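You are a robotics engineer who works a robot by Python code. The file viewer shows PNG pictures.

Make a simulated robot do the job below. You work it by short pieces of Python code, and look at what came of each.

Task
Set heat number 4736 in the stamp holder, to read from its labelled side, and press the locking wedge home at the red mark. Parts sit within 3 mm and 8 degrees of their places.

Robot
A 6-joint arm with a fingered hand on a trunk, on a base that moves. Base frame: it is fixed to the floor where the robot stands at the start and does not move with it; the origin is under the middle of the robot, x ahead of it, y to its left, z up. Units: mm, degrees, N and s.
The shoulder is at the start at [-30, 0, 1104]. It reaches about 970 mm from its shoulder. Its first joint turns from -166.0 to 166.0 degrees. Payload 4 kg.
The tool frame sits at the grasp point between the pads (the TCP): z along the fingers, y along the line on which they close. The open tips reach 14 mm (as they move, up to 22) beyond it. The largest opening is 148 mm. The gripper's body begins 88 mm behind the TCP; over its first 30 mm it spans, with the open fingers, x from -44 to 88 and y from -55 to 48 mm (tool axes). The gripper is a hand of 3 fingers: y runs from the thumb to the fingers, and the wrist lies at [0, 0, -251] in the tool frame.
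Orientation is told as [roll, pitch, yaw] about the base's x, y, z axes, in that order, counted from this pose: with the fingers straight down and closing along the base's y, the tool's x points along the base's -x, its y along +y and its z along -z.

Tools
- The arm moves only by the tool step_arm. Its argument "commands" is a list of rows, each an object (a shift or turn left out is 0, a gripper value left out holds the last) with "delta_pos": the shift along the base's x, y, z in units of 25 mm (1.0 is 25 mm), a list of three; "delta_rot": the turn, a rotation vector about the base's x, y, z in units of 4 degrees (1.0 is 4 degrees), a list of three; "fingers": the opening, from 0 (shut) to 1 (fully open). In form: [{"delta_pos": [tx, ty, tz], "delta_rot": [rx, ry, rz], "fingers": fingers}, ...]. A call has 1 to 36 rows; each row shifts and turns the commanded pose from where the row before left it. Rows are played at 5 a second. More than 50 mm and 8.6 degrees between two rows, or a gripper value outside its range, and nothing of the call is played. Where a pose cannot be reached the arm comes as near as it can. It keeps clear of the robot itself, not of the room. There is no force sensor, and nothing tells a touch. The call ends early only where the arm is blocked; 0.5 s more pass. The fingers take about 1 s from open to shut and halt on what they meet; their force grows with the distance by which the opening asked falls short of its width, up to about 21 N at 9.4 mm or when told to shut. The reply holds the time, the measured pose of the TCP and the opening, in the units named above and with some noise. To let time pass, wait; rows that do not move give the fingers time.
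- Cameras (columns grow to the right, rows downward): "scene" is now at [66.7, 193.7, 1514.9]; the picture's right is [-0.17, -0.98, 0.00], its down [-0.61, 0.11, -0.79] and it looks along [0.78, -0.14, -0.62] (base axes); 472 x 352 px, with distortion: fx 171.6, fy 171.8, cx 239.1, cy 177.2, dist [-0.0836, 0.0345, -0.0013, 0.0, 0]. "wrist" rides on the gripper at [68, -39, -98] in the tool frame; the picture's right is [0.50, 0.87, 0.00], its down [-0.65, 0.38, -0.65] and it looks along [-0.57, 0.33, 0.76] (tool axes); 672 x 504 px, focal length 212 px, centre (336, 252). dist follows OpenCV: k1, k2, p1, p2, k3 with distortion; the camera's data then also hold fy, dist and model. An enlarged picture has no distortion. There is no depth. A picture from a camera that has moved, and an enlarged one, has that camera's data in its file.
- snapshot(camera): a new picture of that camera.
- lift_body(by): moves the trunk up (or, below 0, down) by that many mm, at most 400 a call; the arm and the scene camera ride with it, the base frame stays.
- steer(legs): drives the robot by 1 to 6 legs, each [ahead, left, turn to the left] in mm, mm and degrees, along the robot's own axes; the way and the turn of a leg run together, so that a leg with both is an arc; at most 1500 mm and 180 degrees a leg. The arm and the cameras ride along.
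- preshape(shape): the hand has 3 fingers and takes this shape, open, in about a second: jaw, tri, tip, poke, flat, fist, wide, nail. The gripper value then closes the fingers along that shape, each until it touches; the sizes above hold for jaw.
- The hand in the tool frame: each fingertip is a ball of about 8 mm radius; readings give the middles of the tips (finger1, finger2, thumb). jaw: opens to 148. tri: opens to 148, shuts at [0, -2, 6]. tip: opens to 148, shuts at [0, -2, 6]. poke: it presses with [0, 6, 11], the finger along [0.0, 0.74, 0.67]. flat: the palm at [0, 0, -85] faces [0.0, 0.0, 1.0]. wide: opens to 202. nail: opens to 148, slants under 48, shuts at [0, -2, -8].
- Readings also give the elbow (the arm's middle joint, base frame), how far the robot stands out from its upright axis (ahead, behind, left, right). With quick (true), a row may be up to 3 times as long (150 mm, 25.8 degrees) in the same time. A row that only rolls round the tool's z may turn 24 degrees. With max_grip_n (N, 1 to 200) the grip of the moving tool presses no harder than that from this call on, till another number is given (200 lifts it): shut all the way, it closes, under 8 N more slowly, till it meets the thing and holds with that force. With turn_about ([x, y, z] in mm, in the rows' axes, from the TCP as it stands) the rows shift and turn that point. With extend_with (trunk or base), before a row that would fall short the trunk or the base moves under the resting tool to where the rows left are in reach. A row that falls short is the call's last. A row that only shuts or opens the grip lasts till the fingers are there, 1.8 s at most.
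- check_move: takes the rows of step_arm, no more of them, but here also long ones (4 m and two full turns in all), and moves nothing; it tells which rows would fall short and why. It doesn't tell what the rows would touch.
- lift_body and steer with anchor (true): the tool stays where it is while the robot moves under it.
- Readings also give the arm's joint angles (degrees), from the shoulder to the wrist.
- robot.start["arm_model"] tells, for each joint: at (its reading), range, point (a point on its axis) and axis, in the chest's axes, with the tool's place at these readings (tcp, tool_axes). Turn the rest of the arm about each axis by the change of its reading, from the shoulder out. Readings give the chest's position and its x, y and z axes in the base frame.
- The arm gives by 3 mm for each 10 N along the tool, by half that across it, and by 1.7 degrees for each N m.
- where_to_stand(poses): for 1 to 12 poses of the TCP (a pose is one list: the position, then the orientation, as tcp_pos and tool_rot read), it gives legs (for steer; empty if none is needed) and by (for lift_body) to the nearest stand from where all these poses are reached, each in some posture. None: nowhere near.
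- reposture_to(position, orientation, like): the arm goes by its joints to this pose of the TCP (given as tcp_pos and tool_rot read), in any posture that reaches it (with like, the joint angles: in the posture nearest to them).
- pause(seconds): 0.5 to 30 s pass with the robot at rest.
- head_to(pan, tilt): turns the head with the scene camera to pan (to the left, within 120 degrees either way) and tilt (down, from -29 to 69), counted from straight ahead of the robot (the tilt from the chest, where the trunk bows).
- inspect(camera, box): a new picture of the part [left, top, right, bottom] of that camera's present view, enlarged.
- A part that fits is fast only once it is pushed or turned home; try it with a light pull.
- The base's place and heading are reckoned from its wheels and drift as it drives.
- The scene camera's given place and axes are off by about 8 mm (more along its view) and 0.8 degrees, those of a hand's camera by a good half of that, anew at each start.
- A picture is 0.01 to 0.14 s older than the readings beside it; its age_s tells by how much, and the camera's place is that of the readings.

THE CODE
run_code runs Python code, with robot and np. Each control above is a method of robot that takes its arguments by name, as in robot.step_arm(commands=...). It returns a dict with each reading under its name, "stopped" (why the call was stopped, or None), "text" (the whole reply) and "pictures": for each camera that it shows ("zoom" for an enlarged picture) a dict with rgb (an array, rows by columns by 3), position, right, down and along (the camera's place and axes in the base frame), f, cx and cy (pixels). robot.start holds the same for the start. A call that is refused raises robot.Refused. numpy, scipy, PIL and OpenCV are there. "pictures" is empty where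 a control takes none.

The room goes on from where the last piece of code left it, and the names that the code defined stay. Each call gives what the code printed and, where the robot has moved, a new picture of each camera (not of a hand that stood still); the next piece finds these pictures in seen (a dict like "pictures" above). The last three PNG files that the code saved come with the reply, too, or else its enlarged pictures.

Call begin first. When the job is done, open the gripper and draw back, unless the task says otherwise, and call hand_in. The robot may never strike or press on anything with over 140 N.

Request:
begin()

```text
The code runs in /workdir/runs/start0.
clock: 0.0
tcp_pos: [363.6, -172.2, 1214.1]
tool_rot: [0.0, 0.1, 0.0]
grip_width: 147.9
shape: jaw
fingertips: [[71.0, 41.0, 5.8], [-71.7, 41.2, 6.7], [-0.4, -82.2, 5.3]]
joint angles: [27.1, -1.2, 0.0, 90.9, 4.0, 82.6, -117.3]
elbow: [49.9, -14.0, 1473.7]
trunk travel left (down, up): [-255.0, 62.0]
robot x, y, heading: [1.0, 3.5, -0.2]
stands out: [446.0, 290.0, 348.0, 262.0]
chest position: [-59.7, 0.1, 1108.6]
chest axes: [[0.9886, 0.0, -0.1504], [0.0, 1.0, 0.0], [0.1504, 0.0, 0.9886]]
head pan, tilt: [-9.9, 38.1]
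at 0 s; pictures: scene, wrist
```

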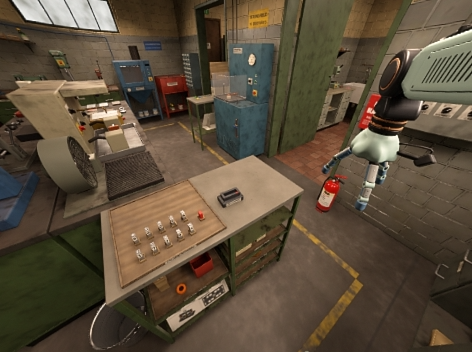

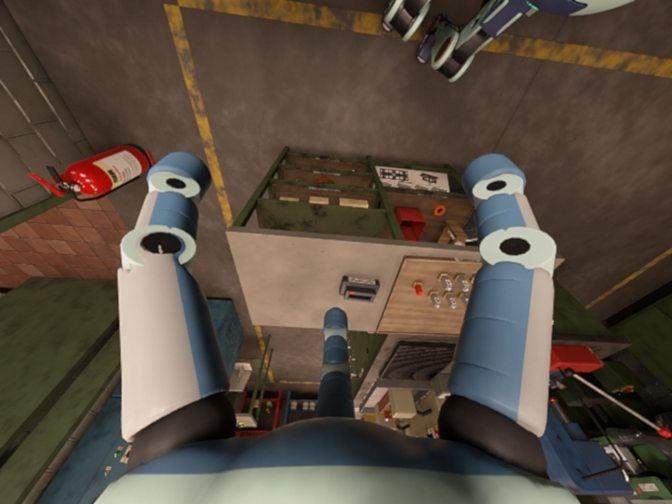

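```python
from PIL import Image
import cv2, json
print({k:(v if k not in('pictures',) else None) for k,v in robot.start.items() if k!='text'})
for c,p in robot.start['pictures'].items():
    print(c,{k:v for k,v in p.items() if k!='rgb'})
r=robot.inspect(camera='scene',box=[100,170,260,290])
print(r['text'])
Image.fromarray(r['pictures']['zoom']['rgb']).save('a.png')
r=robot.inspect(camera='wrist',box=[325,245,485,345])
Image.fromarray(r['pictures']['zoom']['rgb']).save('b.png')
```

```text
{'stopped': None, 'clock': 0.0, 'tcp_pos': [363.6, -172.2, 1214.1], 'tool_rot': [0.0, 0.1, 0.0], 'grip_width': 147.9, 'shape': 'jaw', 'fingertips': [[71.0, 41.0, 5.8], [-71.7, 41.2, 6.7], [-0.4, -82.2, 5.3]], 'joint angles': [27.1, -1.2, 0.0, 90.9, 4.0, 82.6, -117.3], 'elbow': [49.9, -14.0, 1473.7], 'trunk travel left (down, up)': [-255.0, 62.0], 'robot x, y, heading': [1.0, 3.5, -0.2], 'stands out': [446.0, 290.0, 348.0, 262.0], 'chest position': [-59.7, 0.1, 1108.6], 'chest axes': [[0.9886, 0.0, -0.1504], [0.0, 1.0, 0.0], [0.1504, 0.0, 0.9886]], 'head pan, tilt': [-9.9, 38.1], 'pictures': None, 'arm_model': {'at': [27.05, -1.25, 0.0, 90.88, 3.97, 82.64, -117.3], 'range': [[-164.0, 164.0], [-84.0, 118.0], [0.0, 0.0], [2.0, 147.0], [-164.0, 164.0], [-115.0, 115.0], [-172.0, 172.0]], 'point': [[30.0, 0.0, -167.5], [30.0, 0.0, 0.0], [27.8, 1.1, 112.3], [56.6, -13.6, 375.1], [154.9, -63.8, 413.9], [364.2, -170.6, 415.4], [374.7, -170.6, 346.2]], 'axis': [[0.0, 0.0, -1.0], [0.4548, 0.8906, 0.0], [0.0, 0.0, 0.0], [0.4548, 0.8906, 0.0], [0.8906, -0.4548, 0.0065], [0.4533, 0.8887, 0.0692], [0.151, -0.0001, -0.9885]], 'slides': [False, False, False, False, False, False, False], 'tcp': [402.0, -170.7, 167.6], 'tool_axes': [[-0.9885, -0.0002, -0.151], [-0.0002, 1.0, -0.0001], [0.151, -0.0001,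 -0.9885]]}}
scene {'position': array([  66.7,  193.7, 1514.9]), 'right': array([-0.1724, -0.985 ,  0.    ]), 'down': array([-0.6072,  0.1063, -0.7874]), 'along': array([ 0.7756, -0.1357, -0.6165]), 'f': 171.6, 'cx': 239.1, 'cy': 177.2, 'fy': 171.8, 'dist': array([-0.0836,  0.0345, -0.0013,  0.    ,  0.    ]), 'model': 'radial', 'age_s': 0.053}
wrist {'position': array([ 294.9, -209.9, 1310.8]), 'right': array([-5.008e-01,  8.656e-01, -4.000e-04]), 'down': array([0.6545, 0.3789, 0.6543]), 'along': array([ 0.5665,  0.3273, -0.7562]), 'f': 211.6, 'cx': 336.0, 'cy': 252.0, 'age_s': 0.045}
2.77 times; it has an f, cx and cy of its own
at 0 s; pictures: a.png, b.png
```

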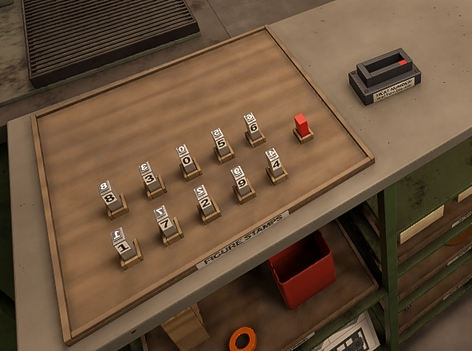

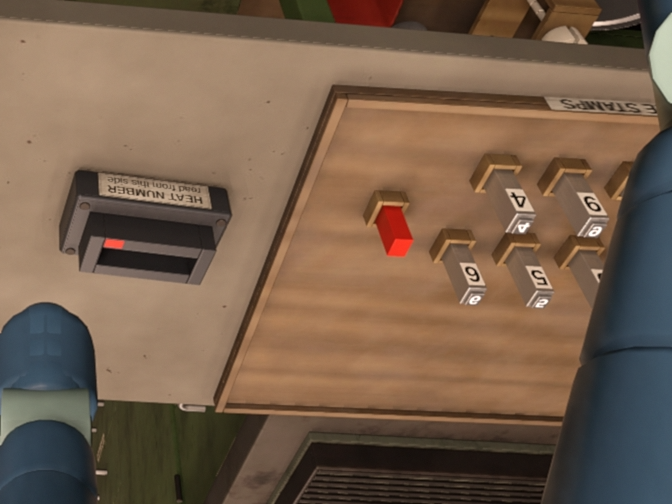

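```python
def ray(p,u,v):
    if 'dist' in p and p.get('dist') is not None and np.any(np.array(p['dist'])!=0):
        K=np.array([[p['f'],0,p['cx']],[0,p.get('fy',p['f']),p['cy']],[0,0,1.]])
        x,y=cv2.undistortPoints(np.array([[[u,v]]],float),K,np.array(p['dist'],float))[0,0]
    else:
        x,y=(u-p['cx'])/p['f'],(v-p['cy'])/p.get('fy',p['f'])
    d=x*np.array(p['right'])+y*np.array(p['down'])+np.array(p['along'])
    return np.array(p['position'],float),d/np.linalg.norm(d)
def tri(rays):
    A=np.zeros((3,3));b=np.zeros(3)
    for o,d in rays:
        M=np.eye(3)-np.outer(d,d);A+=M;b+=M@o
    x=np.linalg.solve(A,b)
    return x,[round(float(np.linalg.norm(np.cross(x-o,d))),1) for o,d in rays]
def onz(p,u,v,z):
    o,d=ray(p,u,v);return o+d*(z-o[2])/d[2]
def proj(p,X):
    d=np.array(X,float)-np.array(p['position']);z=d@np.array(p['along'])
    return np.array([p['cx']+p['f']*(d@np.array(p['right']))/z,p['cy']+p.get('fy',p['f'])*(d@np.array(p['down']))/z])
def zoom(cam,box,name=None):
    r=robot.inspect(camera=cam,box=[int(round(b)) for b in box]);p=r['pictures']['zoom']
    if name: Image.fromarray(p['rgb']).save(name)
    return p
np.set_printoptions(precision=1,suppress=True)
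S=zoom('scene',[100,170,260,290]);W=zoom('wrist',[325,245,485,345])
print({k:v for k,v in S.items() if k!='rgb'})
for n,a,b in [('wedge top',(301,118),(400,246)),('red mark',(403,63),(114,243)),('board FR',(374,160),(334,87)),('board BR',(266,26),(217,411)),('6 top',(250,117),(472,297))]:
    print(n,tri([ray(S,*a),ray(W,*b)]))
S0=robot.start['pictures']['scene'];W0=robot.start['pictures']['wrist']
print('table FR',tri([ray(S0,304,189),ray(W0,227,231)]))
zoom('scene',[125,200,205,265],'a.png');zoom('scene',[195,180,255,225],'b.png');zoom('wrist',[332,265,392,310],'c.png')
```

```text
{'position': array([  66.7,  193.7, 1514.9]), 'right': array([-0.2, -1. ,  0. ]), 'down': array([-0.6,  0.1, -0.8]), 'along': array([ 0.8, -0.1, -0.6]), 'f': 475.6, 'cx': 409.3, 'cy': 20.3, 'age_s': 0.053}
wedge top (array([619.8, 282.1, 895.1]), [2.6, 2.6])
red mark (array([717.2,  92.3, 900.7]), [2.7, 2.7])
board FR (array([549.6, 169.4, 848.7]), [2.9, 2.9])
board BR (array([942.5, 366.4, 851.2]), [3.7, 3.7])
6 top (array([630. , 364.4, 903.9]), [3.5, 3.5])
table FR (array([ 710.1, -294.8,  864.8]), [1.9, 1.9])
at 0 s; pictures: a.png, b.png, c.png
```

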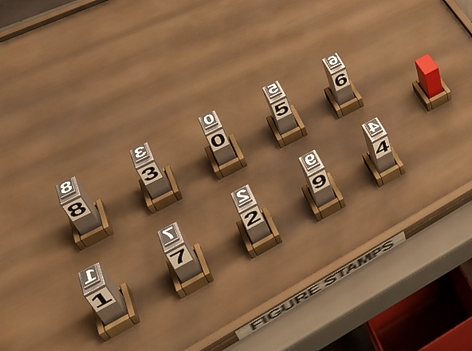

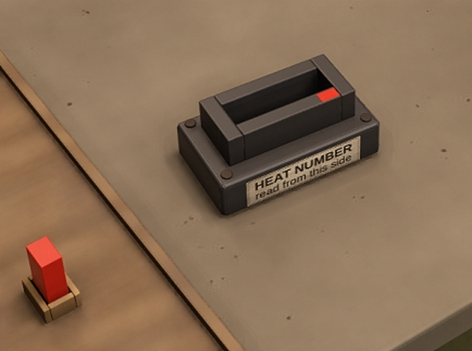

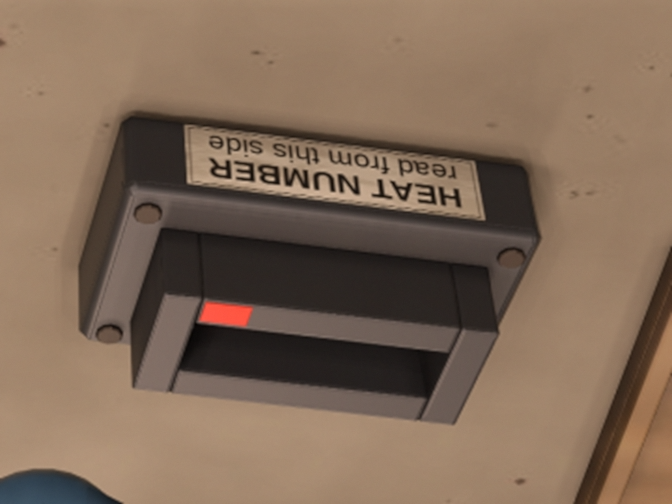

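```python
for sh in ['jaw','tri','tip','nail']:
    r=robot.preshape(shape=sh)
    print(sh,r['grip_width'],r['fingertips'])
    for f in [0.4,0.27,0.2,0.11,0.0]:
        r=robot.step_arm(commands=[{'fingers':f}])
        print('  ',f,r['grip_width'],r['fingertips'])
        if f==0.11:
            Image.fromarray(robot.snapshot(camera='wrist')['pictures']['wrist']['rgb']).save(f'sh_{sh}.png')
print(r['text'])
```

```text
jaw 147.9 [[71.0, 41.0, 5.8], [-71.7, 41.2, 6.7], [-0.4, -82.2, 5.3]]
   0.4 57.7 [[31.2, 18.7, 6.2], [-30.5, 18.2, 6.3], [0.0, -36.3, 6.4]]
   0.27 37.3 [[21.7, 11.2, 4.9], [-20.5, 12.5, 4.8], [0.2, -25.0, 5.7]]
   0.2 29.2 [[18.5, 11.5, 5.6], [-18.8, 10.3, 5.5], [-0.1, -22.3, 5.7]]
   0.11 17.5 [[8.1, 5.0, 2.9], [-8.9, 4.6, 2.5], [-0.4, -11.1, 2.8]]
   0.0 0.0 [[6.0, 3.6, 5.9], [-5.5, 3.0, 6.5], [0.7, -6.0, 6.2]]
tri 139.3 [[66.9, 37.6, 8.3], [-66.8, 37.3, 7.5], [0.5, -76.3, 8.2]]
   0.4 58.4 [[31.0, 18.5, 4.6], [-30.6, 18.2, 5.3], [0.0, -36.1, 6.0]]
   0.27 38.6 [[20.8, 11.8, 5.2], [-20.7, 11.8, 4.7], [-0.1, -26.3, 4.4]]
   0.2 28.7 [[16.0, 10.4, 3.6], [-16.2, 9.2, 4.3], [-0.2, -20.8, 4.5]]
   0.11 17.2 [[8.3, 3.9, 2.2], [-7.6, 4.4, 2.6], [0.7, -11.5, 3.7]]
   0.0 0.1 [[6.7, 3.5, 5.7], [-6.0, 2.3, 6.2], [0.0, -6.9, 7.2]]
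tip 138.8 [[63.7, 37.0, 9.2], [-64.2, 36.9, 8.0], [0.2, -79.2, 7.1]]
   0.4 58.6 [[30.5, 17.8, 4.8], [-31.1, 17.3, 4.6], [-0.1, -36.6, 4.3]]
   0.27 38.2 [[21.8, 12.8, 6.1], [-22.3, 13.7, 5.9], [0.7, -27.7, 5.7]]
   0.2 29.2 [[18.9, 10.9, 5.0], [-18.7, 10.0, 4.9], [-0.1, -23.0, 6.1]]
   0.11 16.4 [[10.8, 7.0, 3.9], [-11.2, 7.2, 3.6], [-0.7, -13.7, 4.8]]
   0.0 0.0 [[5.6, 3.2, 5.7], [-5.8, 3.9, 5.7], [-0.3, -5.9, 6.0]]
nail 136.7 [[63.4, 36.9, 8.7], [-63.9, 36.8, 9.6], [-0.1, -78.9, 7.0]]
   0.4 58.0 [[28.2, 16.8, -3.0], [-27.9, 16.4, -2.0], [0.0, -34.0, -1.0]]
   0.27 39.1 [[23.8, 14.7, -8.2], [-23.7, 14.0, -8.3], [-0.2, -27.6, -7.8]]
   0.2 27.6 [[17.2, 11.0, -7.7], [-18.2, 10.4, -7.9], [0.0, -22.2, -8.6]]
   0.11 16.7 [[12.8, 7.5, -9.1], [-12.6, 6.4, -9.2], [0.0, -16.1, -8.5]]
   0.0 0.0 [[7.7, 3.6, -7.5], [-6.9, 3.7, -7.4], [0.0, -6.0, -6.8]]
clock: 31.8
tcp_pos: [363.6, -172.2, 1214.1]
tool_rot: [0.0, 0.1, 0.0]
grip_width: 0.0
shape: nail
fingertips: [[7.7, 3.6, -7.5], [-6.9, 3.7, -7.4], [0.0, -6.0, -6.8]]
joint angles: [27.1, -1.2, 0.0, 90.9, 4.0, 82.6, -117.3]
elbow: [49.9, -14.0, 1473.7]
joints allow a turn about the tool's z of: [290.0, -50.0]
trunk travel left (down, up): [-255.0, 62.0]
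robot x, y, heading: [1.0, 3.5, -0.2]
stands out: [422.0, 290.0, 348.0, 260.0]
chest position: [-59.7, 0.1, 1108.6]
chest axes: [[0.9886, 0.0, -0.1504], [0.0, 1.0, 0.0], [0.1504, 0.0, 0.9886]]
head pan, tilt: [-9.9, 38.1]
at 32 s; pictures: scene, wrist, sh_tri.png, sh_tip.png, sh_nail.png
```

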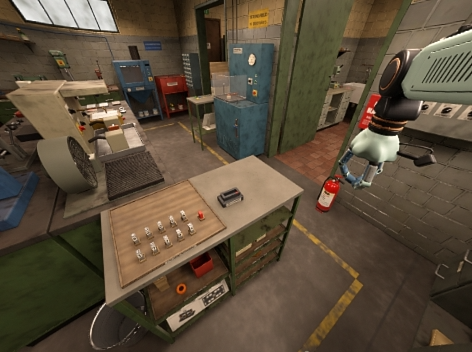

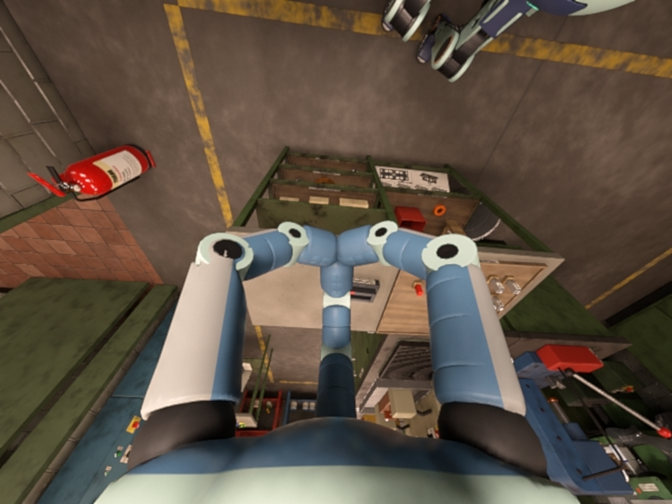

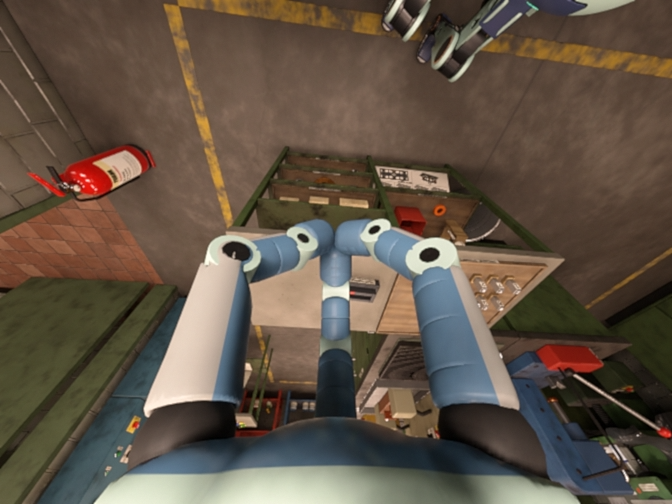

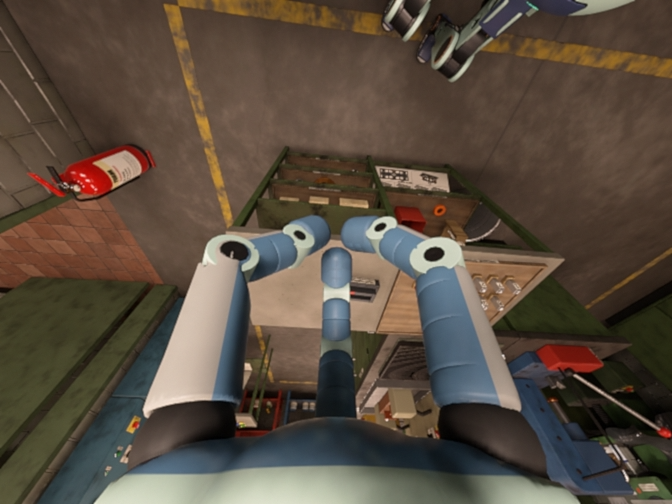

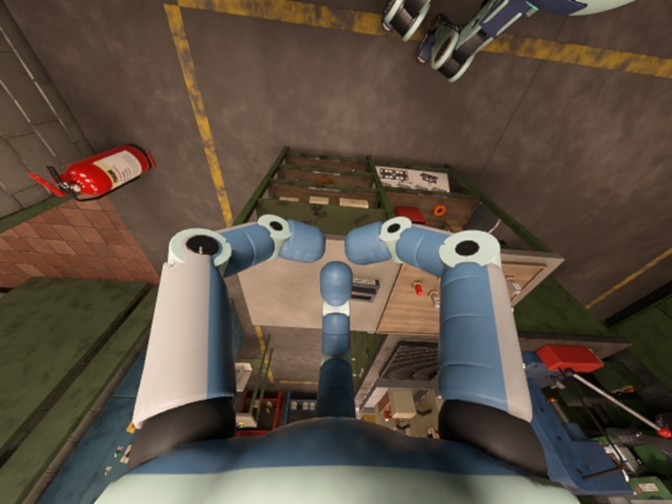

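```python
r=robot.preshape(shape='jaw')
r=robot.steer(legs=[[0,0,26.6]])
print(r['text'])
r=robot.head_to(pan=0,tilt=60)
print(r['text'])
```

```text
clock: 34.6
tcp_pos: [400.9, 14.7, 1212.5]
tool_rot: [-0.1, 0.0, 27.2]
grip_width: 146.4
shape: jaw
fingertips: [[69.4, 40.4, 6.1], [-70.9, 41.5, 6.1], [0.7, -81.4, 6.3]]
joint angles: [27.0, -1.2, 0.0, 90.9, 3.9, 82.6, -117.3]
elbow: [55.1, 12.9, 1471.8]
trunk travel left (down, up): [-255.0, 62.0]
robot x, y, heading: [-0.9, 1.2, 27.2]
stands out: [446.0, 290.0, 349.0, 261.0]
chest position: [-52.8, -26.8, 1107.8]
chest axes: [[0.8798, 0.451, -0.1504], [-0.4562, 0.8899, -0.0001], [0.1338, 0.0687, 0.9886]]
head pan, tilt: [-9.9, 38.1]
clock: 35.9
tcp_pos: [400.9, 14.7, 1212.5]
tool_rot: [-0.1, 0.0, 27.2]
grip_width: 146.4
shape: jaw
fingertips: [[69.4, 40.4, 6.1], [-70.9, 41.5, 6.1], [0.7, -81.4, 6.3]]
joint angles: [27.1, -1.2, 0.0, 90.9, 4.0, 82.6, -117.3]
elbow: [55.1, 12.9, 1471.8]
trunk travel left (down, up): [-255.0, 62.0]
robot x, y, heading: [-0.9, 1.2, 27.3]
stands out: [446.0, 290.0, 335.0, 261.0]
chest position: [-52.7, -26.9, 1107.8]
chest axes: [[0.8796, 0.4514, -0.1504], [-0.4566, 0.8897, 0.0], [0.1338, 0.0687, 0.9886]]
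head pan, tilt: [0.0, 59.9]
at 36 s; pictures: scene, wrist
```

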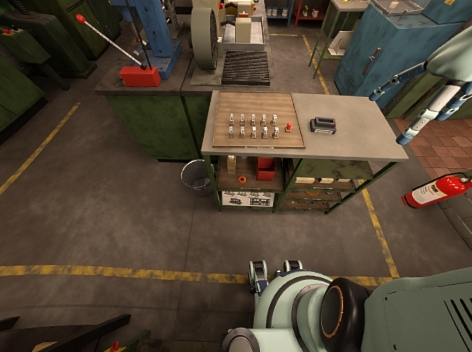

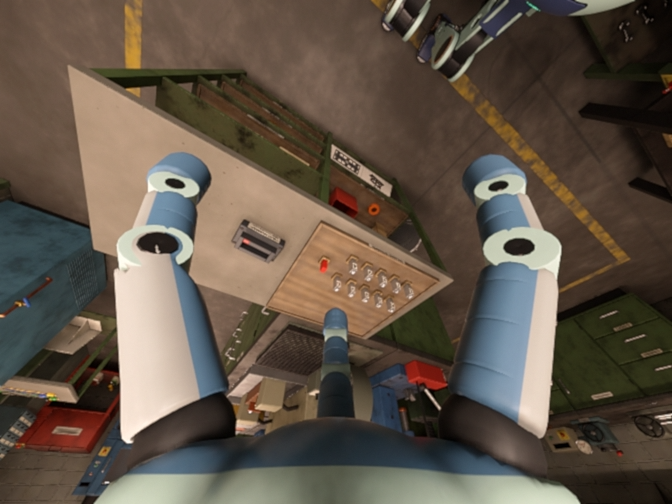

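```python
from scipy.spatial.transform import Rotation as Ro
r=robot.steer(legs=[[170,0,0]])
print(r['text'])
r=robot.head_to(pan=-10,tilt=55)
R0=np.diag([-1.,1,-1])
def Rof(rpy): return Ro.from_euler('xyz',rpy,degrees=True).as_matrix()@R0
def rpyof(R): return Ro.from_matrix(R@R0.T).as_euler('xyz',degrees=True)
print(r['pictures']['scene']['position'])
p=robot.snapshot(camera='wrist')
print(p['text']); 
pw=p['pictures']['wrist']
R=Rof(r['tool_rot'])
np.set_printoptions(precision=3,suppress=True)
print(R.T@(pw['position']-np.array(r['tcp_pos'])),R.T@pw['right'],R.T@pw['down'],R.T@pw['along'])
print(r['text'])
```

```text
clock: 37.2
tcp_pos: [556.3, 94.4, 1212.3]
tool_rot: [0.0, 0.3, 27.2]
grip_width: 146.4
shape: jaw
fingertips: [[69.4, 40.4, 6.1], [-70.9, 41.5, 6.1], [0.7, -81.4, 6.3]]
joint angles: [27.0, -1.2, 0.0, 90.8, 3.9, 82.7, -117.3]
elbow: [204.0, 93.1, 1470.6]
trunk travel left (down, up): [-255.0, 62.0]
robot x, y, heading: [150.8, 77.1, 27.2]
stands out: [450.0, 288.0, 335.0, 261.0]
chest position: [101.7, 53.2, 1109.2]
chest axes: [[0.8789, 0.4516, -0.1534], [-0.4571, 0.8894, 0.0], [0.1365, 0.0701, 0.9882]]
head pan, tilt: [0.0, 60.0]
Traceback (most recent call last):
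  File "code5", line 9, in <module>
    print(r['pictures']['scene']['position'])
          ~~~~~~~~~~~~~^^^^^^^^^
KeyError: 'scene'
at 38 s; pictures: scene, wrist
```

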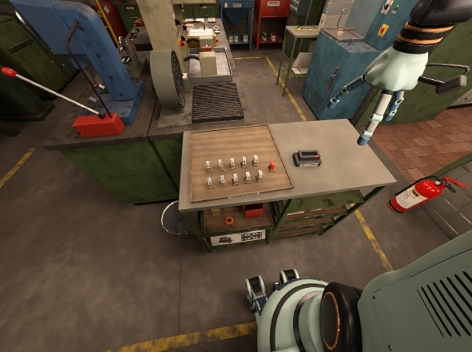

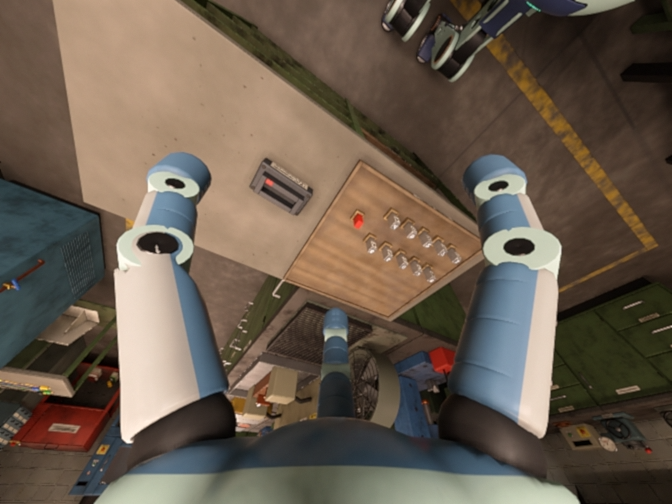

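```python
np.set_printoptions(precision=3,suppress=True)
for i in range(4):
    p=robot.snapshot(camera='wrist')
    pw=p['pictures']['wrist']
    print([k for k in p.keys()], pw['position'],pw['along'])
for i in range(5):
    r=robot.pause(seconds=0.5)
    print(r['tcp_pos'],r['tool_rot'],r['robot x, y, heading'],r['chest position'],r['joint angles'])
R=Rof(r['tool_rot'])
print(R.T@(pw['position']-np.array(r['tcp_pos'])),R.T@pw['right'],R.T@pw['down'],R.T@pw['along'])
```

```text
['stopped', 'text', 'taken', 'pictures'] [ 510.7   27.6 1311. ] [ 0.355  0.55  -0.756]
['stopped', 'text', 'taken', 'pictures'] [ 510.7   27.6 1311. ] [ 0.355  0.55  -0.756]
['stopped', 'text', 'taken', 'pictures'] [ 510.7   27.6 1311. ] [ 0.355  0.55  -0.756]
['stopped', 'text', 'taken', 'pictures'] [ 510.7   27.6 1311. ] [ 0.355  0.55  -0.756]
[552.5, 93.1, 1212.0] [0.1, 0.0, 27.2] [150.6, 77.0, 27.2] [98.5, 51.9, 1108.5] [27.1, -1.2, 0.0, 90.9, 4.0, 82.6, -117.3]
[552.5, 93.1, 1212.0] [0.1, 0.0, 27.2] [150.6, 77.0, 27.2] [98.5, 51.9, 1108.5] [27.1, -1.2, 0.0, 90.9, 4.0, 82.6, -117.3]
[552.5, 93.1, 1212.0] [0.1, 0.0, 27.2] [150.6, 77.0, 27.2] [98.5, 51.9, 1108.5] [27.1, -1.2, 0.0, 90.9, 4.0, 82.6, -117.3]
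[552.5, 93.1, 1212.0] [0.1, 0.0, 27.2] [150.6, 77.0, 27.2] [98.5, 51.9, 1108.5] [27.1, -1.2, 0.0, 90.9, 4.0, 82.6, -117.3]
[552.5, 93.1, 1212.0] [0.1, 0.0, 27.2] [150.6, 77.0, 27.2] [98.5, 51.9, 1108.5] [27.1, -1.2, 0.0, 90.9, 4.0, 82.6, -117.3]
[ 67.118 -38.977 -99.068] [0.5   0.866 0.003] [-0.654  0.38  -0.654] [-0.567  0.326  0.756]
at 41 s; pictures: scene, wrist
```

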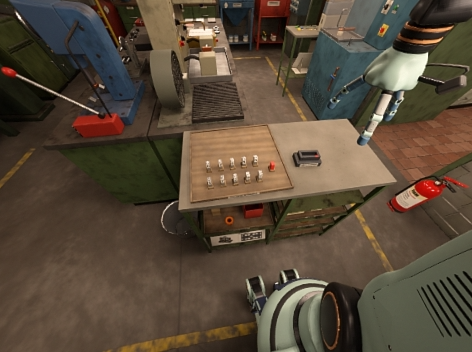

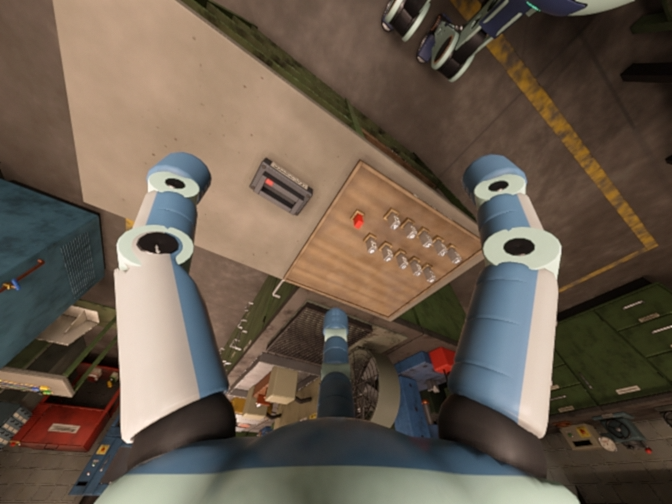

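```python
import pickle
HB=26.6
def Rz(a): return Ro.from_euler('z',a,degrees=True).as_matrix()
B=Rz(HB)   # bench axes (n,l,z) in base frame
def tob(x): return B.T@np.array(x,float)
def tow(x): return B@np.array(x,float)
st={'r':r}
def state():
    r=st['r'];return tob(r['tcp_pos']),B.T@Rof(r['tool_rot'])
def Rb(psi=0,roll=0,pitch=0):
    # bench-frame tool orientation; roll about n, pitch about l
    return Ro.from_euler('xy',[roll,pitch],degrees=True).as_matrix()@Rz(psi)@R0
def show():
    p,R=state();r=st['r']
    e=Ro.from_matrix(R@R0.T).as_euler('zxy',degrees=True)
    print('tcp',p.round(1),'psi,roll,pitch',e.round(1),'w',r['grip_width'],'tips',r['fingertips'],'base',r['robot x, y, heading'],'stop',r['stopped'])
cmd={'p':None,'R':None}
def sync():
    cmd['p'],cmd['R']=state()
def rows_for(dp,rv,step,rstep,fingers=None):
    N=int(max(1,np.ceil(np.linalg.norm(dp)/step),np.ceil(np.linalg.norm(rv)/rstep)))
    rows=[]
    for i in range(N):
        d={'delta_pos':list(map(float,tow(dp)/N/25)),'delta_rot':list(map(float,tow(rv)/N/4))}
        if fingers is not None: d['fingers']=float(fingers)
        rows.append(d)
    return rows
def go(p=None,R=None,step=25,rstep=6,fingers=None,quiet=False,**kw):
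    p=cmd['p'] if p is None else np.array(p,float)
    R=cmd['R'] if R is None else R
    dp=p-cmd['p'];rv=Ro.from_matrix(R@cmd['R'].T).as_rotvec(degrees=True)
    rows=rows_for(dp,rv,step,rstep,fingers)
    for i in range(0,len(rows),36):
        r=robot.step_arm(commands=rows[i:i+36],**kw);st['r']=r
        if r['stopped']:
            print('STOPPED',r['text']);sync();return r
    cmd['p'],cmd['R']=p,R
    if not quiet: show()
    return r
def rel(d,**kw): return go(cmd['p']+np.array(d,float),**kw)
def grip(w,**kw):
    st['r']=robot.step_arm(commands=[{'fingers':float(w)}],**kw);show();return st['r']
def wait(s=0.5):
    st['r']=robot.pause(seconds=s)
def camb(p):
    q=dict(p)
    for k in ['position','right','down','along']: q[k]=tob(p[k])
    return q
def snap(cam='wrist'):
    q=camb(robot.snapshot(camera=cam)['pictures'][cam]);q['tcp'],q['R']=state();return q
def zm(box,name=None,cam='wrist'):
    q=camb(zoom(cam,box,name));q['tcp'],q['R']=state();return q
def zat(X,half=56,name=None,cam='wrist'):
    s=snap(cam);u,v=proj(s,X);H,Wd=s['rgb'].shape[:2]
    hv=half*H/Wd
    u=np.clip(u,half,Wd-half);v=np.clip(v,hv,H-hv)
    return zm([u-half,v-hv,u+half,v+hv],name,cam)
sync();show()
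go([690,-210,1100],Rb(0))
go([690,-210,990],Rb(0))
wait(1);show()
q=zat([695,-210,895],110,'a.png')
print(st['r']['text'])
```

```text
tcp [ 535.7 -164.1 1212. ] psi,roll,pitch [0.6 0.1 0. ] w 146.4 tips [[69.4, 40.4, 6.1], [-70.9, 41.5, 6.1], [0.7, -81.4, 6.3]] base [150.6, 77.0, 27.2] stop None
tcp [ 691.4 -209.2 1100.5] psi,roll,pitch [ 0.1  0.  -0.1] w 146.4 tips [[69.4, 40.4, 6.1], [-70.9, 41.5, 6.1], [0.7, -81.4, 6.3]] base [150.6, 77.0, 27.2] stop None
tcp [ 691.  -211.7  991.5] psi,roll,pitch [ 0.1  0.  -0.2] w 146.4 tips [[69.4, 40.4, 6.1], [-70.9, 41.5, 6.1], [0.7, -81.4, 6.3]] base [150.6, 77.0, 27.2] stop None
tcp [ 691.2 -211.2  993.2] psi,roll,pitch [ 0.1  0.  -0.2] w 146.4 tips [[69.4, 40.4, 6.1], [-70.9, 41.5, 6.1], [0.7, -81.4, 6.3]] base [150.6, 77.0, 27.2] stop None
clock: 45.3
tcp_pos: [712.6, 120.6, 993.2]
tool_rot: [0.0, -0.2, 26.7]
grip_width: 146.4
shape: jaw
fingertips: [[69.4, 40.4, 6.1], [-70.9, 41.5, 6.1], [0.7, -81.4, 6.3]]
joint angles: [22.8, 31.1, 0.0, 78.5, 3.9, 62.2, -113.9]
elbow: [390.1, 101.8, 1369.3]
trunk travel left (down, up): [-255.0, 62.0]
robot x, y, heading: [150.6, 77.0, 27.2]
stands out: [602.0, 290.0, 345.0, 310.0]
chest position: [98.5, 51.9, 1108.5]
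chest axes: [[0.8793, 0.4519, -0.1504], [-0.457, 0.8894, 0.0], [0.1338, 0.0687, 0.9886]]
head pan, tilt: [-9.9, 55.1]
at 45 s; pictures: scene, wrist, a.png
```

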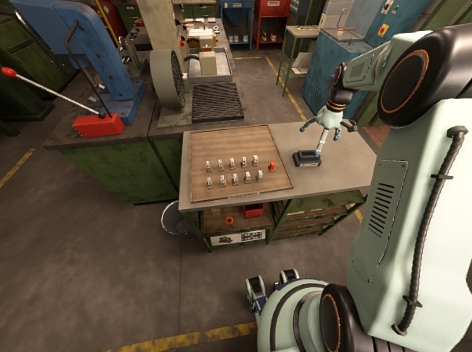

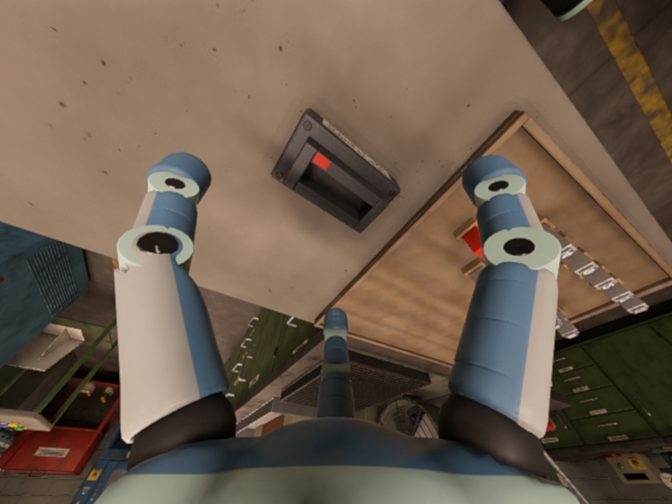

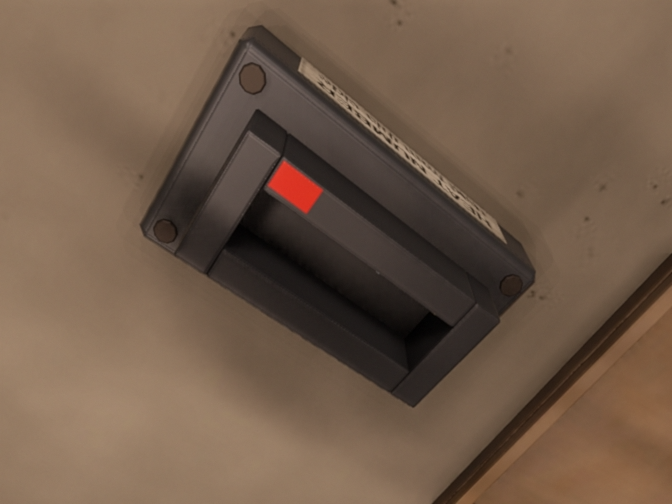

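```python
views=[q]
HC=np.array([695,-210,895.])
for (dn,dl,z,psi,half) in [(30,0,950,0,130),(-10,20,950,35,130),(20,-10,990,-45,110),(0,0,950,-90,130),(20,-30,1000,-90,110),(0,0,980,-135,110),(-20,0,950,-180,130),(0,0,1010,-180,110),(0,0,960,-120,130),(0,0,960,-30,130),(40,25,980,0,110)]:
    go([690+dn,-210+dl,z],Rb(psi),rstep=8);wait(0.8)
    views.append(zat(HC,half))
pickle.dump(views,open('views.pkl','wb'))
def sheet(ims,name,cols=3,sc=1.0):
    ims=[cv2.resize(i,None,fx=sc,fy=sc,interpolation=cv2.INTER_AREA) for i in ims]
    h=max(i.shape[0] for i in ims);w=max(i.shape[1] for i in ims);rows=(len(ims)+cols-1)//cols
    o=np.zeros((rows*h,cols*w,3),np.uint8)
    for k,i in enumerate(ims): o[k//cols*h:k//cols*h+i.shape[0],k%cols*w:k%cols*w+i.shape[1]]=i
    Image.fromarray(o).save(name)
sheet([v['rgb'] for v in views[:6]],'a.png',3,0.8);sheet([v['rgb'] for v in views[6:]],'b.png',3,0.8)
for v in views: print((v['R'].T@(v['position']-v['tcp'])).round(1),(v['R'].T@v['along']).round(4))
```

```text
tcp [ 720.7 -211.2  951.5] psi,roll,pitch [ 0.1  0.  -0.1] w 146.4 tips [[69.4, 40.4, 6.1], [-70.9, 41.5, 6.1], [0.7, -81.4, 6.3]] base [150.6, 77.0, 27.2] stop None
tcp [ 679.9 -191.3  950.3] psi,roll,pitch [35.2 -0.1 -0.1] w 146.4 tips [[69.4, 40.4, 6.1], [-70.9, 41.5, 6.1], [0.7, -81.4, 6.3]] base [150.6, 77.0, 27.2] stop None
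tcp [ 709.5 -220.2  990. ] psi,roll,pitch [-45.   -0.1   0.1] w 146.4 tips [[69.4, 40.4, 6.1], [-70.9, 41.5, 6.1], [0.7, -81.4, 6.3]] base [150.6, 77.0, 27.2] stop None
tcp [ 691.4 -210.7  949.5] psi,roll,pitch [-90.1  -0.1   0.1] w 146.4 tips [[69.4, 40.4, 6.1], [-70.9, 41.5, 6.1], [0.7, -81.4, 6.3]] base [150.6, 77.0, 27.2] stop None
tcp [ 711.6 -240.9 1000.5] psi,roll,pitch [-89.9  -0.    0.2] w 146.4 tips [[69.4, 40.4, 6.1], [-70.9, 41.5, 6.1], [0.7, -81.4, 6.3]] base [150.6, 77.0, 27.2] stop None
tcp [ 690.9 -211.1  980.3] psi,roll,pitch [-135.1   -0.1    0.3] w 146.4 tips [[69.4, 40.4, 6.1], [-70.9, 41.5, 6.1], [0.7, -81.4, 6.3]] base [150.6, 77.0, 27.2] stop None
tcp [ 669.1 -211.   950.8] psi,roll,pitch [179.9   0.1   0.2] w 146.4 tips [[69.4, 40.4, 6.1], [-70.9, 41.5, 6.1], [0.7, -81.4, 6.3]] base [150.6, 77.0, 27.2] stop None
tcp [ 688.8 -210.2 1011.3] psi,roll,pitch [-179.9   -0.     0.2] w 146.4 tips [[69.4, 40.4, 6.1], [-70.9, 41.5, 6.1], [0.7, -81.4, 6.3]] base [150.6, 77.0, 27.2] stop None
tcp [ 690.9 -210.   961.3] psi,roll,pitch [-119.8    0.     0.1] w 146.4 tips [[69.4, 40.4, 6.1], [-70.9, 41.5, 6.1], [0.7, -81.4, 6.3]] base [150.6, 77.0, 27.2] stop None
tcp [ 690.6 -209.4  961. ] psi,roll,pitch [-29.7   0.1  -0. ] w 146.4 tips [[69.4, 40.4, 6.1], [-70.9, 41.5, 6.1], [0.7, -81.4, 6.3]] base [150.6, 77.0, 27.2] stop None
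tcp [ 729.9 -184.7  981. ] psi,roll,pitch [0.  0.  0.2] w 146.4 tips [[69.4, 40.4, 6.1], [-70.9, 41.5, 6.1], [0.7, -81.4, 6.3]] base [150.6, 77.0, 27.2] stop None
[ 67.6 -38.8 -97. ] [-0.566  0.328  0.756]
[ 68.7 -39.3 -97.2] [-0.567  0.328  0.756]
[ 67.  -38.2 -98.7] [-0.567  0.327  0.756]
[ 66.7 -38.3 -99.4] [-0.567  0.324  0.757]
[ 68.5 -39.7 -99.3] [-0.566  0.328  0.756]
[ 67.6 -38.8 -98.5] [-0.567  0.326  0.756]
[ 68.5 -38.  -97.9] [-0.566  0.328  0.756]
[ 69.8 -38.9 -97.8] [-0.567  0.325  0.757]
[ 68.3 -39.6 -98.2] [-0.562  0.326  0.76 ]
[ 67.2 -39.8 -97.8] [-0.566  0.327  0.756]
[ 69.  -39.1 -98.6] [-0.568  0.327  0.755]
[ 69.  -39.1 -98.5] [-0.566  0.328  0.757]
at 71 s; pictures: scene, wrist, a.png, b.png
```

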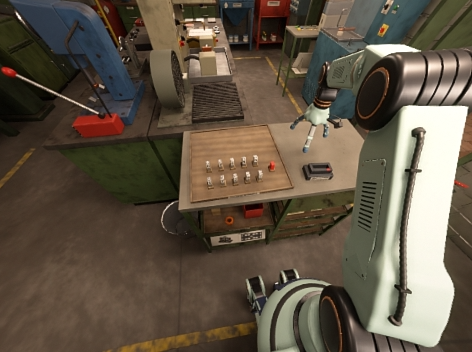

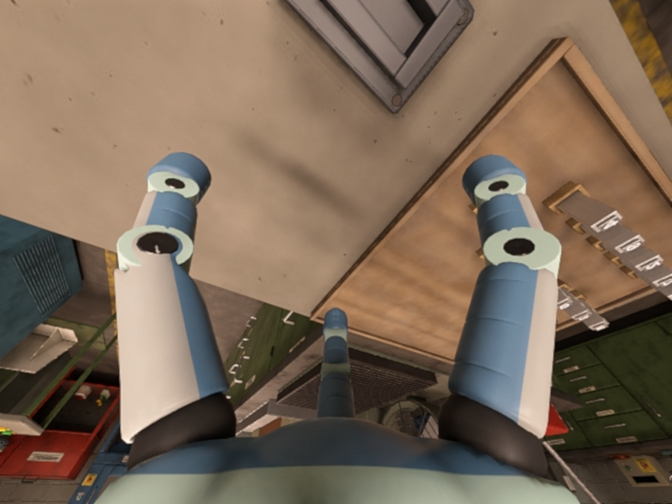

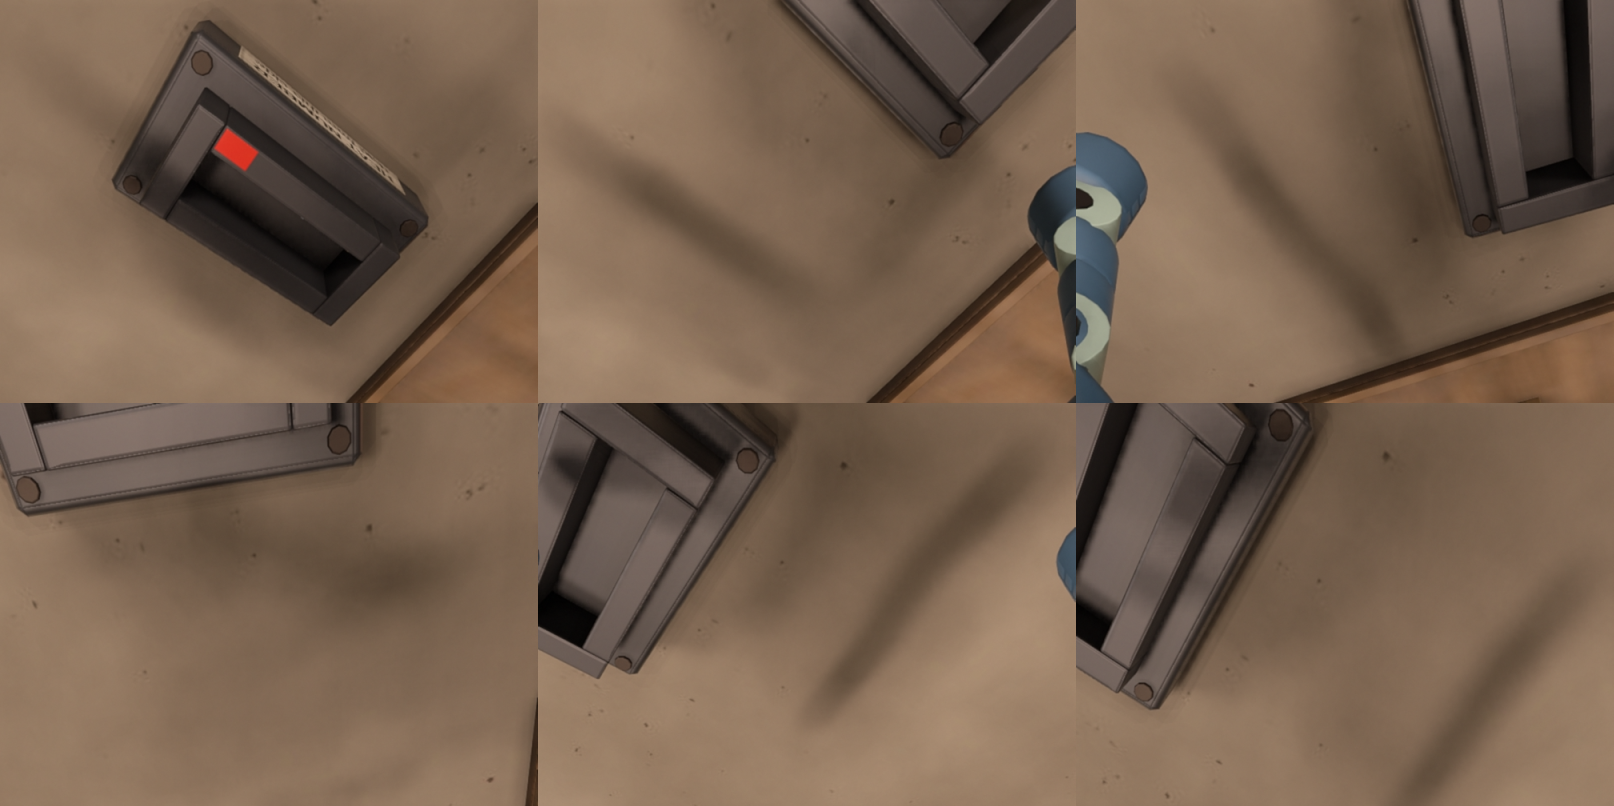

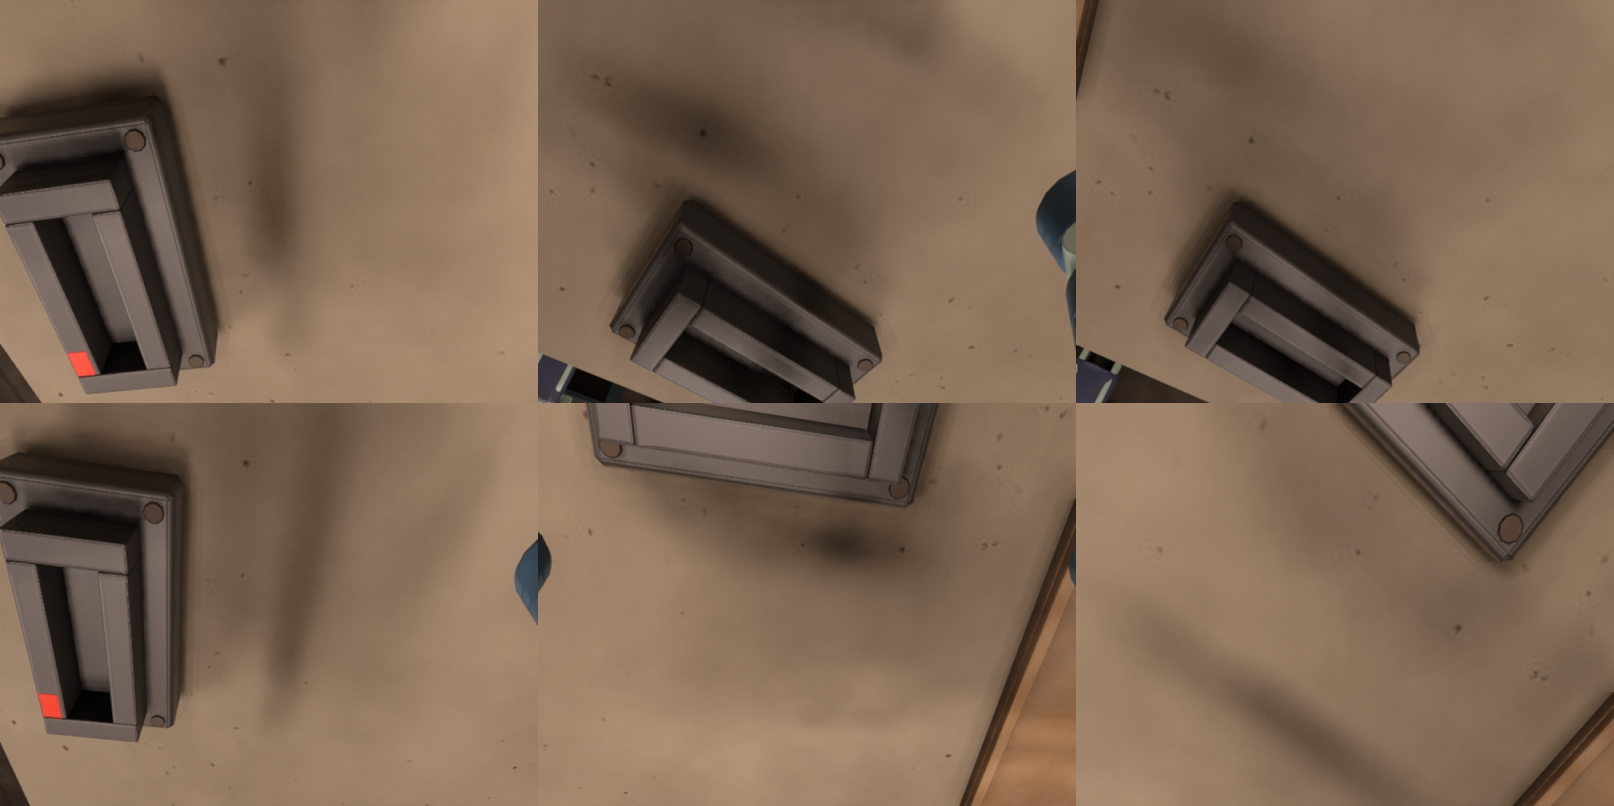

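```python
go([700,-210,1030],Rb(0))
wait(1)
sc=zm([270,130,360,197],'c.png',cam='scene')
# bolt back-left in several later views (sheet px /0.8)
def sp(k,u,v):
    kk=k%6;return ray(views[k],(u-(kk%3)*538)/0.8,(v-(kk//3)*403)/0.8)
print('bolt BL after',tri([sp(1,951,134),sp(2,1481,223),sp(3,339,439),sp(4,748,461),sp(5,1281,425),sp(6,135,140),sp(7,684,247),sp(9,153,513),sp(10,899,489),sp(11,1510,528)]))
print('bolt BR after',tri([sp(3,28,490),sp(4,623,663),sp(5,1143,691),sp(6,196,361),sp(7,865,366),sp(8,1403,357),sp(9,157,721),sp(10,611,449)]))
print('red after',tri([sp(6,81,364),sp(9,50,706)]))
print('top BL corner after',tri([sp(1,960,98),sp(3,290,428),sp(4,697,507),sp(5,1228,464),sp(6,118,209),sp(9,128,572)]))
x,_=tri([sp(3,28,490),sp(4,623,663),sp(5,1143,691),sp(6,196,361),sp(7,865,366),sp(8,1403,357),sp(9,157,721)])
print('bolt BR before',onz(views[0],165,231,x[2]),'FR',onz(views[0],252,78,x[2]),'FL',onz(views[0],511,285,x[2]))
Image.fromarray(snap()['rgb']).save('b.png')
```

```text
tcp [ 701.5 -209.9 1031. ] psi,roll,pitch [-0.1  0.   0.1] w 146.4 tips [[69.4, 40.4, 6.1], [-70.9, 41.5, 6.1], [0.7, -81.4, 6.3]] base [150.6, 77.0, 27.2] stop None
bolt BL after (array([ 653.881, -178.123,  888.796]), [0.9, 1.1, 0.5, 0.2, 0.9, 1.6, 1.2, 1.1, 1.3, 1.4])
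bolt BR after (array([ 641.165, -277.61 ,  889.135]), [0.4, 0.3, 1.0, 1.6, 0.5, 0.3, 1.7, 1.4])
red after (array([ 588.42 , -266.806,  888.694]), [0.0, 0.0])
top BL corner after (array([ 646.15 , -192.782,  908.498]), [0.4, 0.3, 0.4, 0.8, 1.0, 1.3])
bolt BR before [ 718.454 -258.549  888.604] FR [ 666.563 -252.764  888.604] FL [ 677.85  -152.703  888.604]
at 73 s; pictures: scene, wrist, c.png, b.png
```

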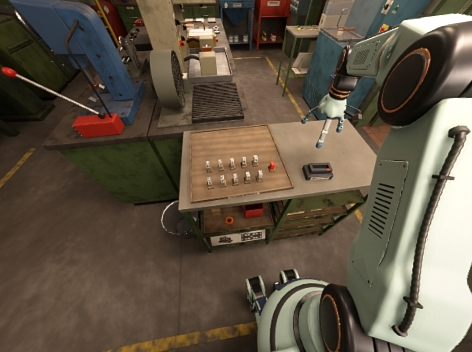

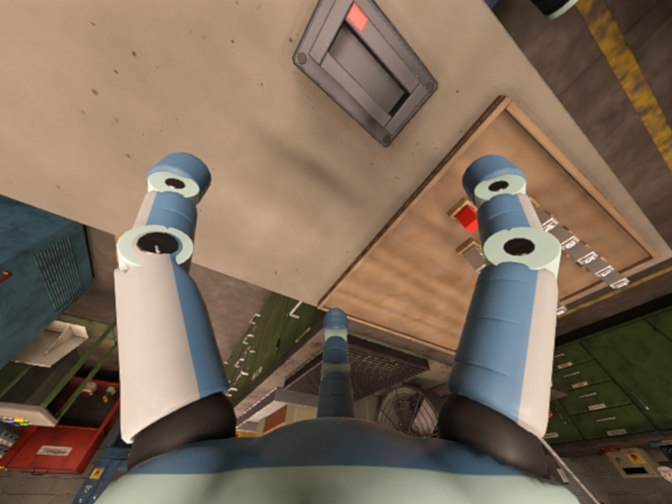

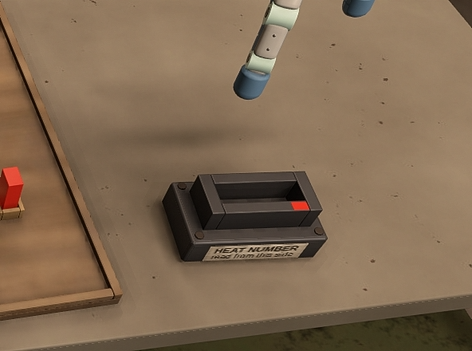

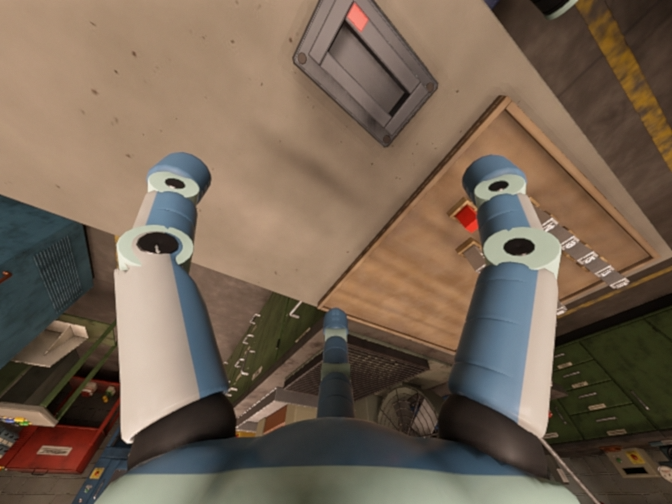

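```python
views_old=views;views=[]
HC=np.array([621,-225,900.])
for (dn,dl,z,psi,half) in [(0,0,1000,0,100),(30,15,965,0,130),(10,20,965,35,130),(20,-10,1000,-45,100),(10,-10,965,-90,130),(20,-40,1010,-90,100),(0,0,980,-135,110),(-25,-10,965,-180,130),(0,0,1010,-180,100),(0,-20,965,-120,130),(20,0,965,-30,130),(55,35,990,0,120)]:
    go([621+dn,-225+dl,z],Rb(psi),rstep=8,quiet=True);wait(0.8)
    views.append(zat(HC,half))
pickle.dump(views,open('views.pkl','wb'))
sheet([v['rgb'] for v in views[:6]],'a.png',3,0.8);sheet([v['rgb'] for v in views[6:]],'b.png',3,0.8)
show()
```

```text
tcp [ 674.7 -190.8  992.1] psi,roll,pitch [-0.  -0.1  0. ] w 146.4 tips [[69.4, 40.4, 6.1], [-70.9, 41.5, 6.1], [0.7, -81.4, 6.3]] base [150.6, 77.0, 27.2] stop None
at 102 s; pictures: scene, wrist, a.png, b.png
```

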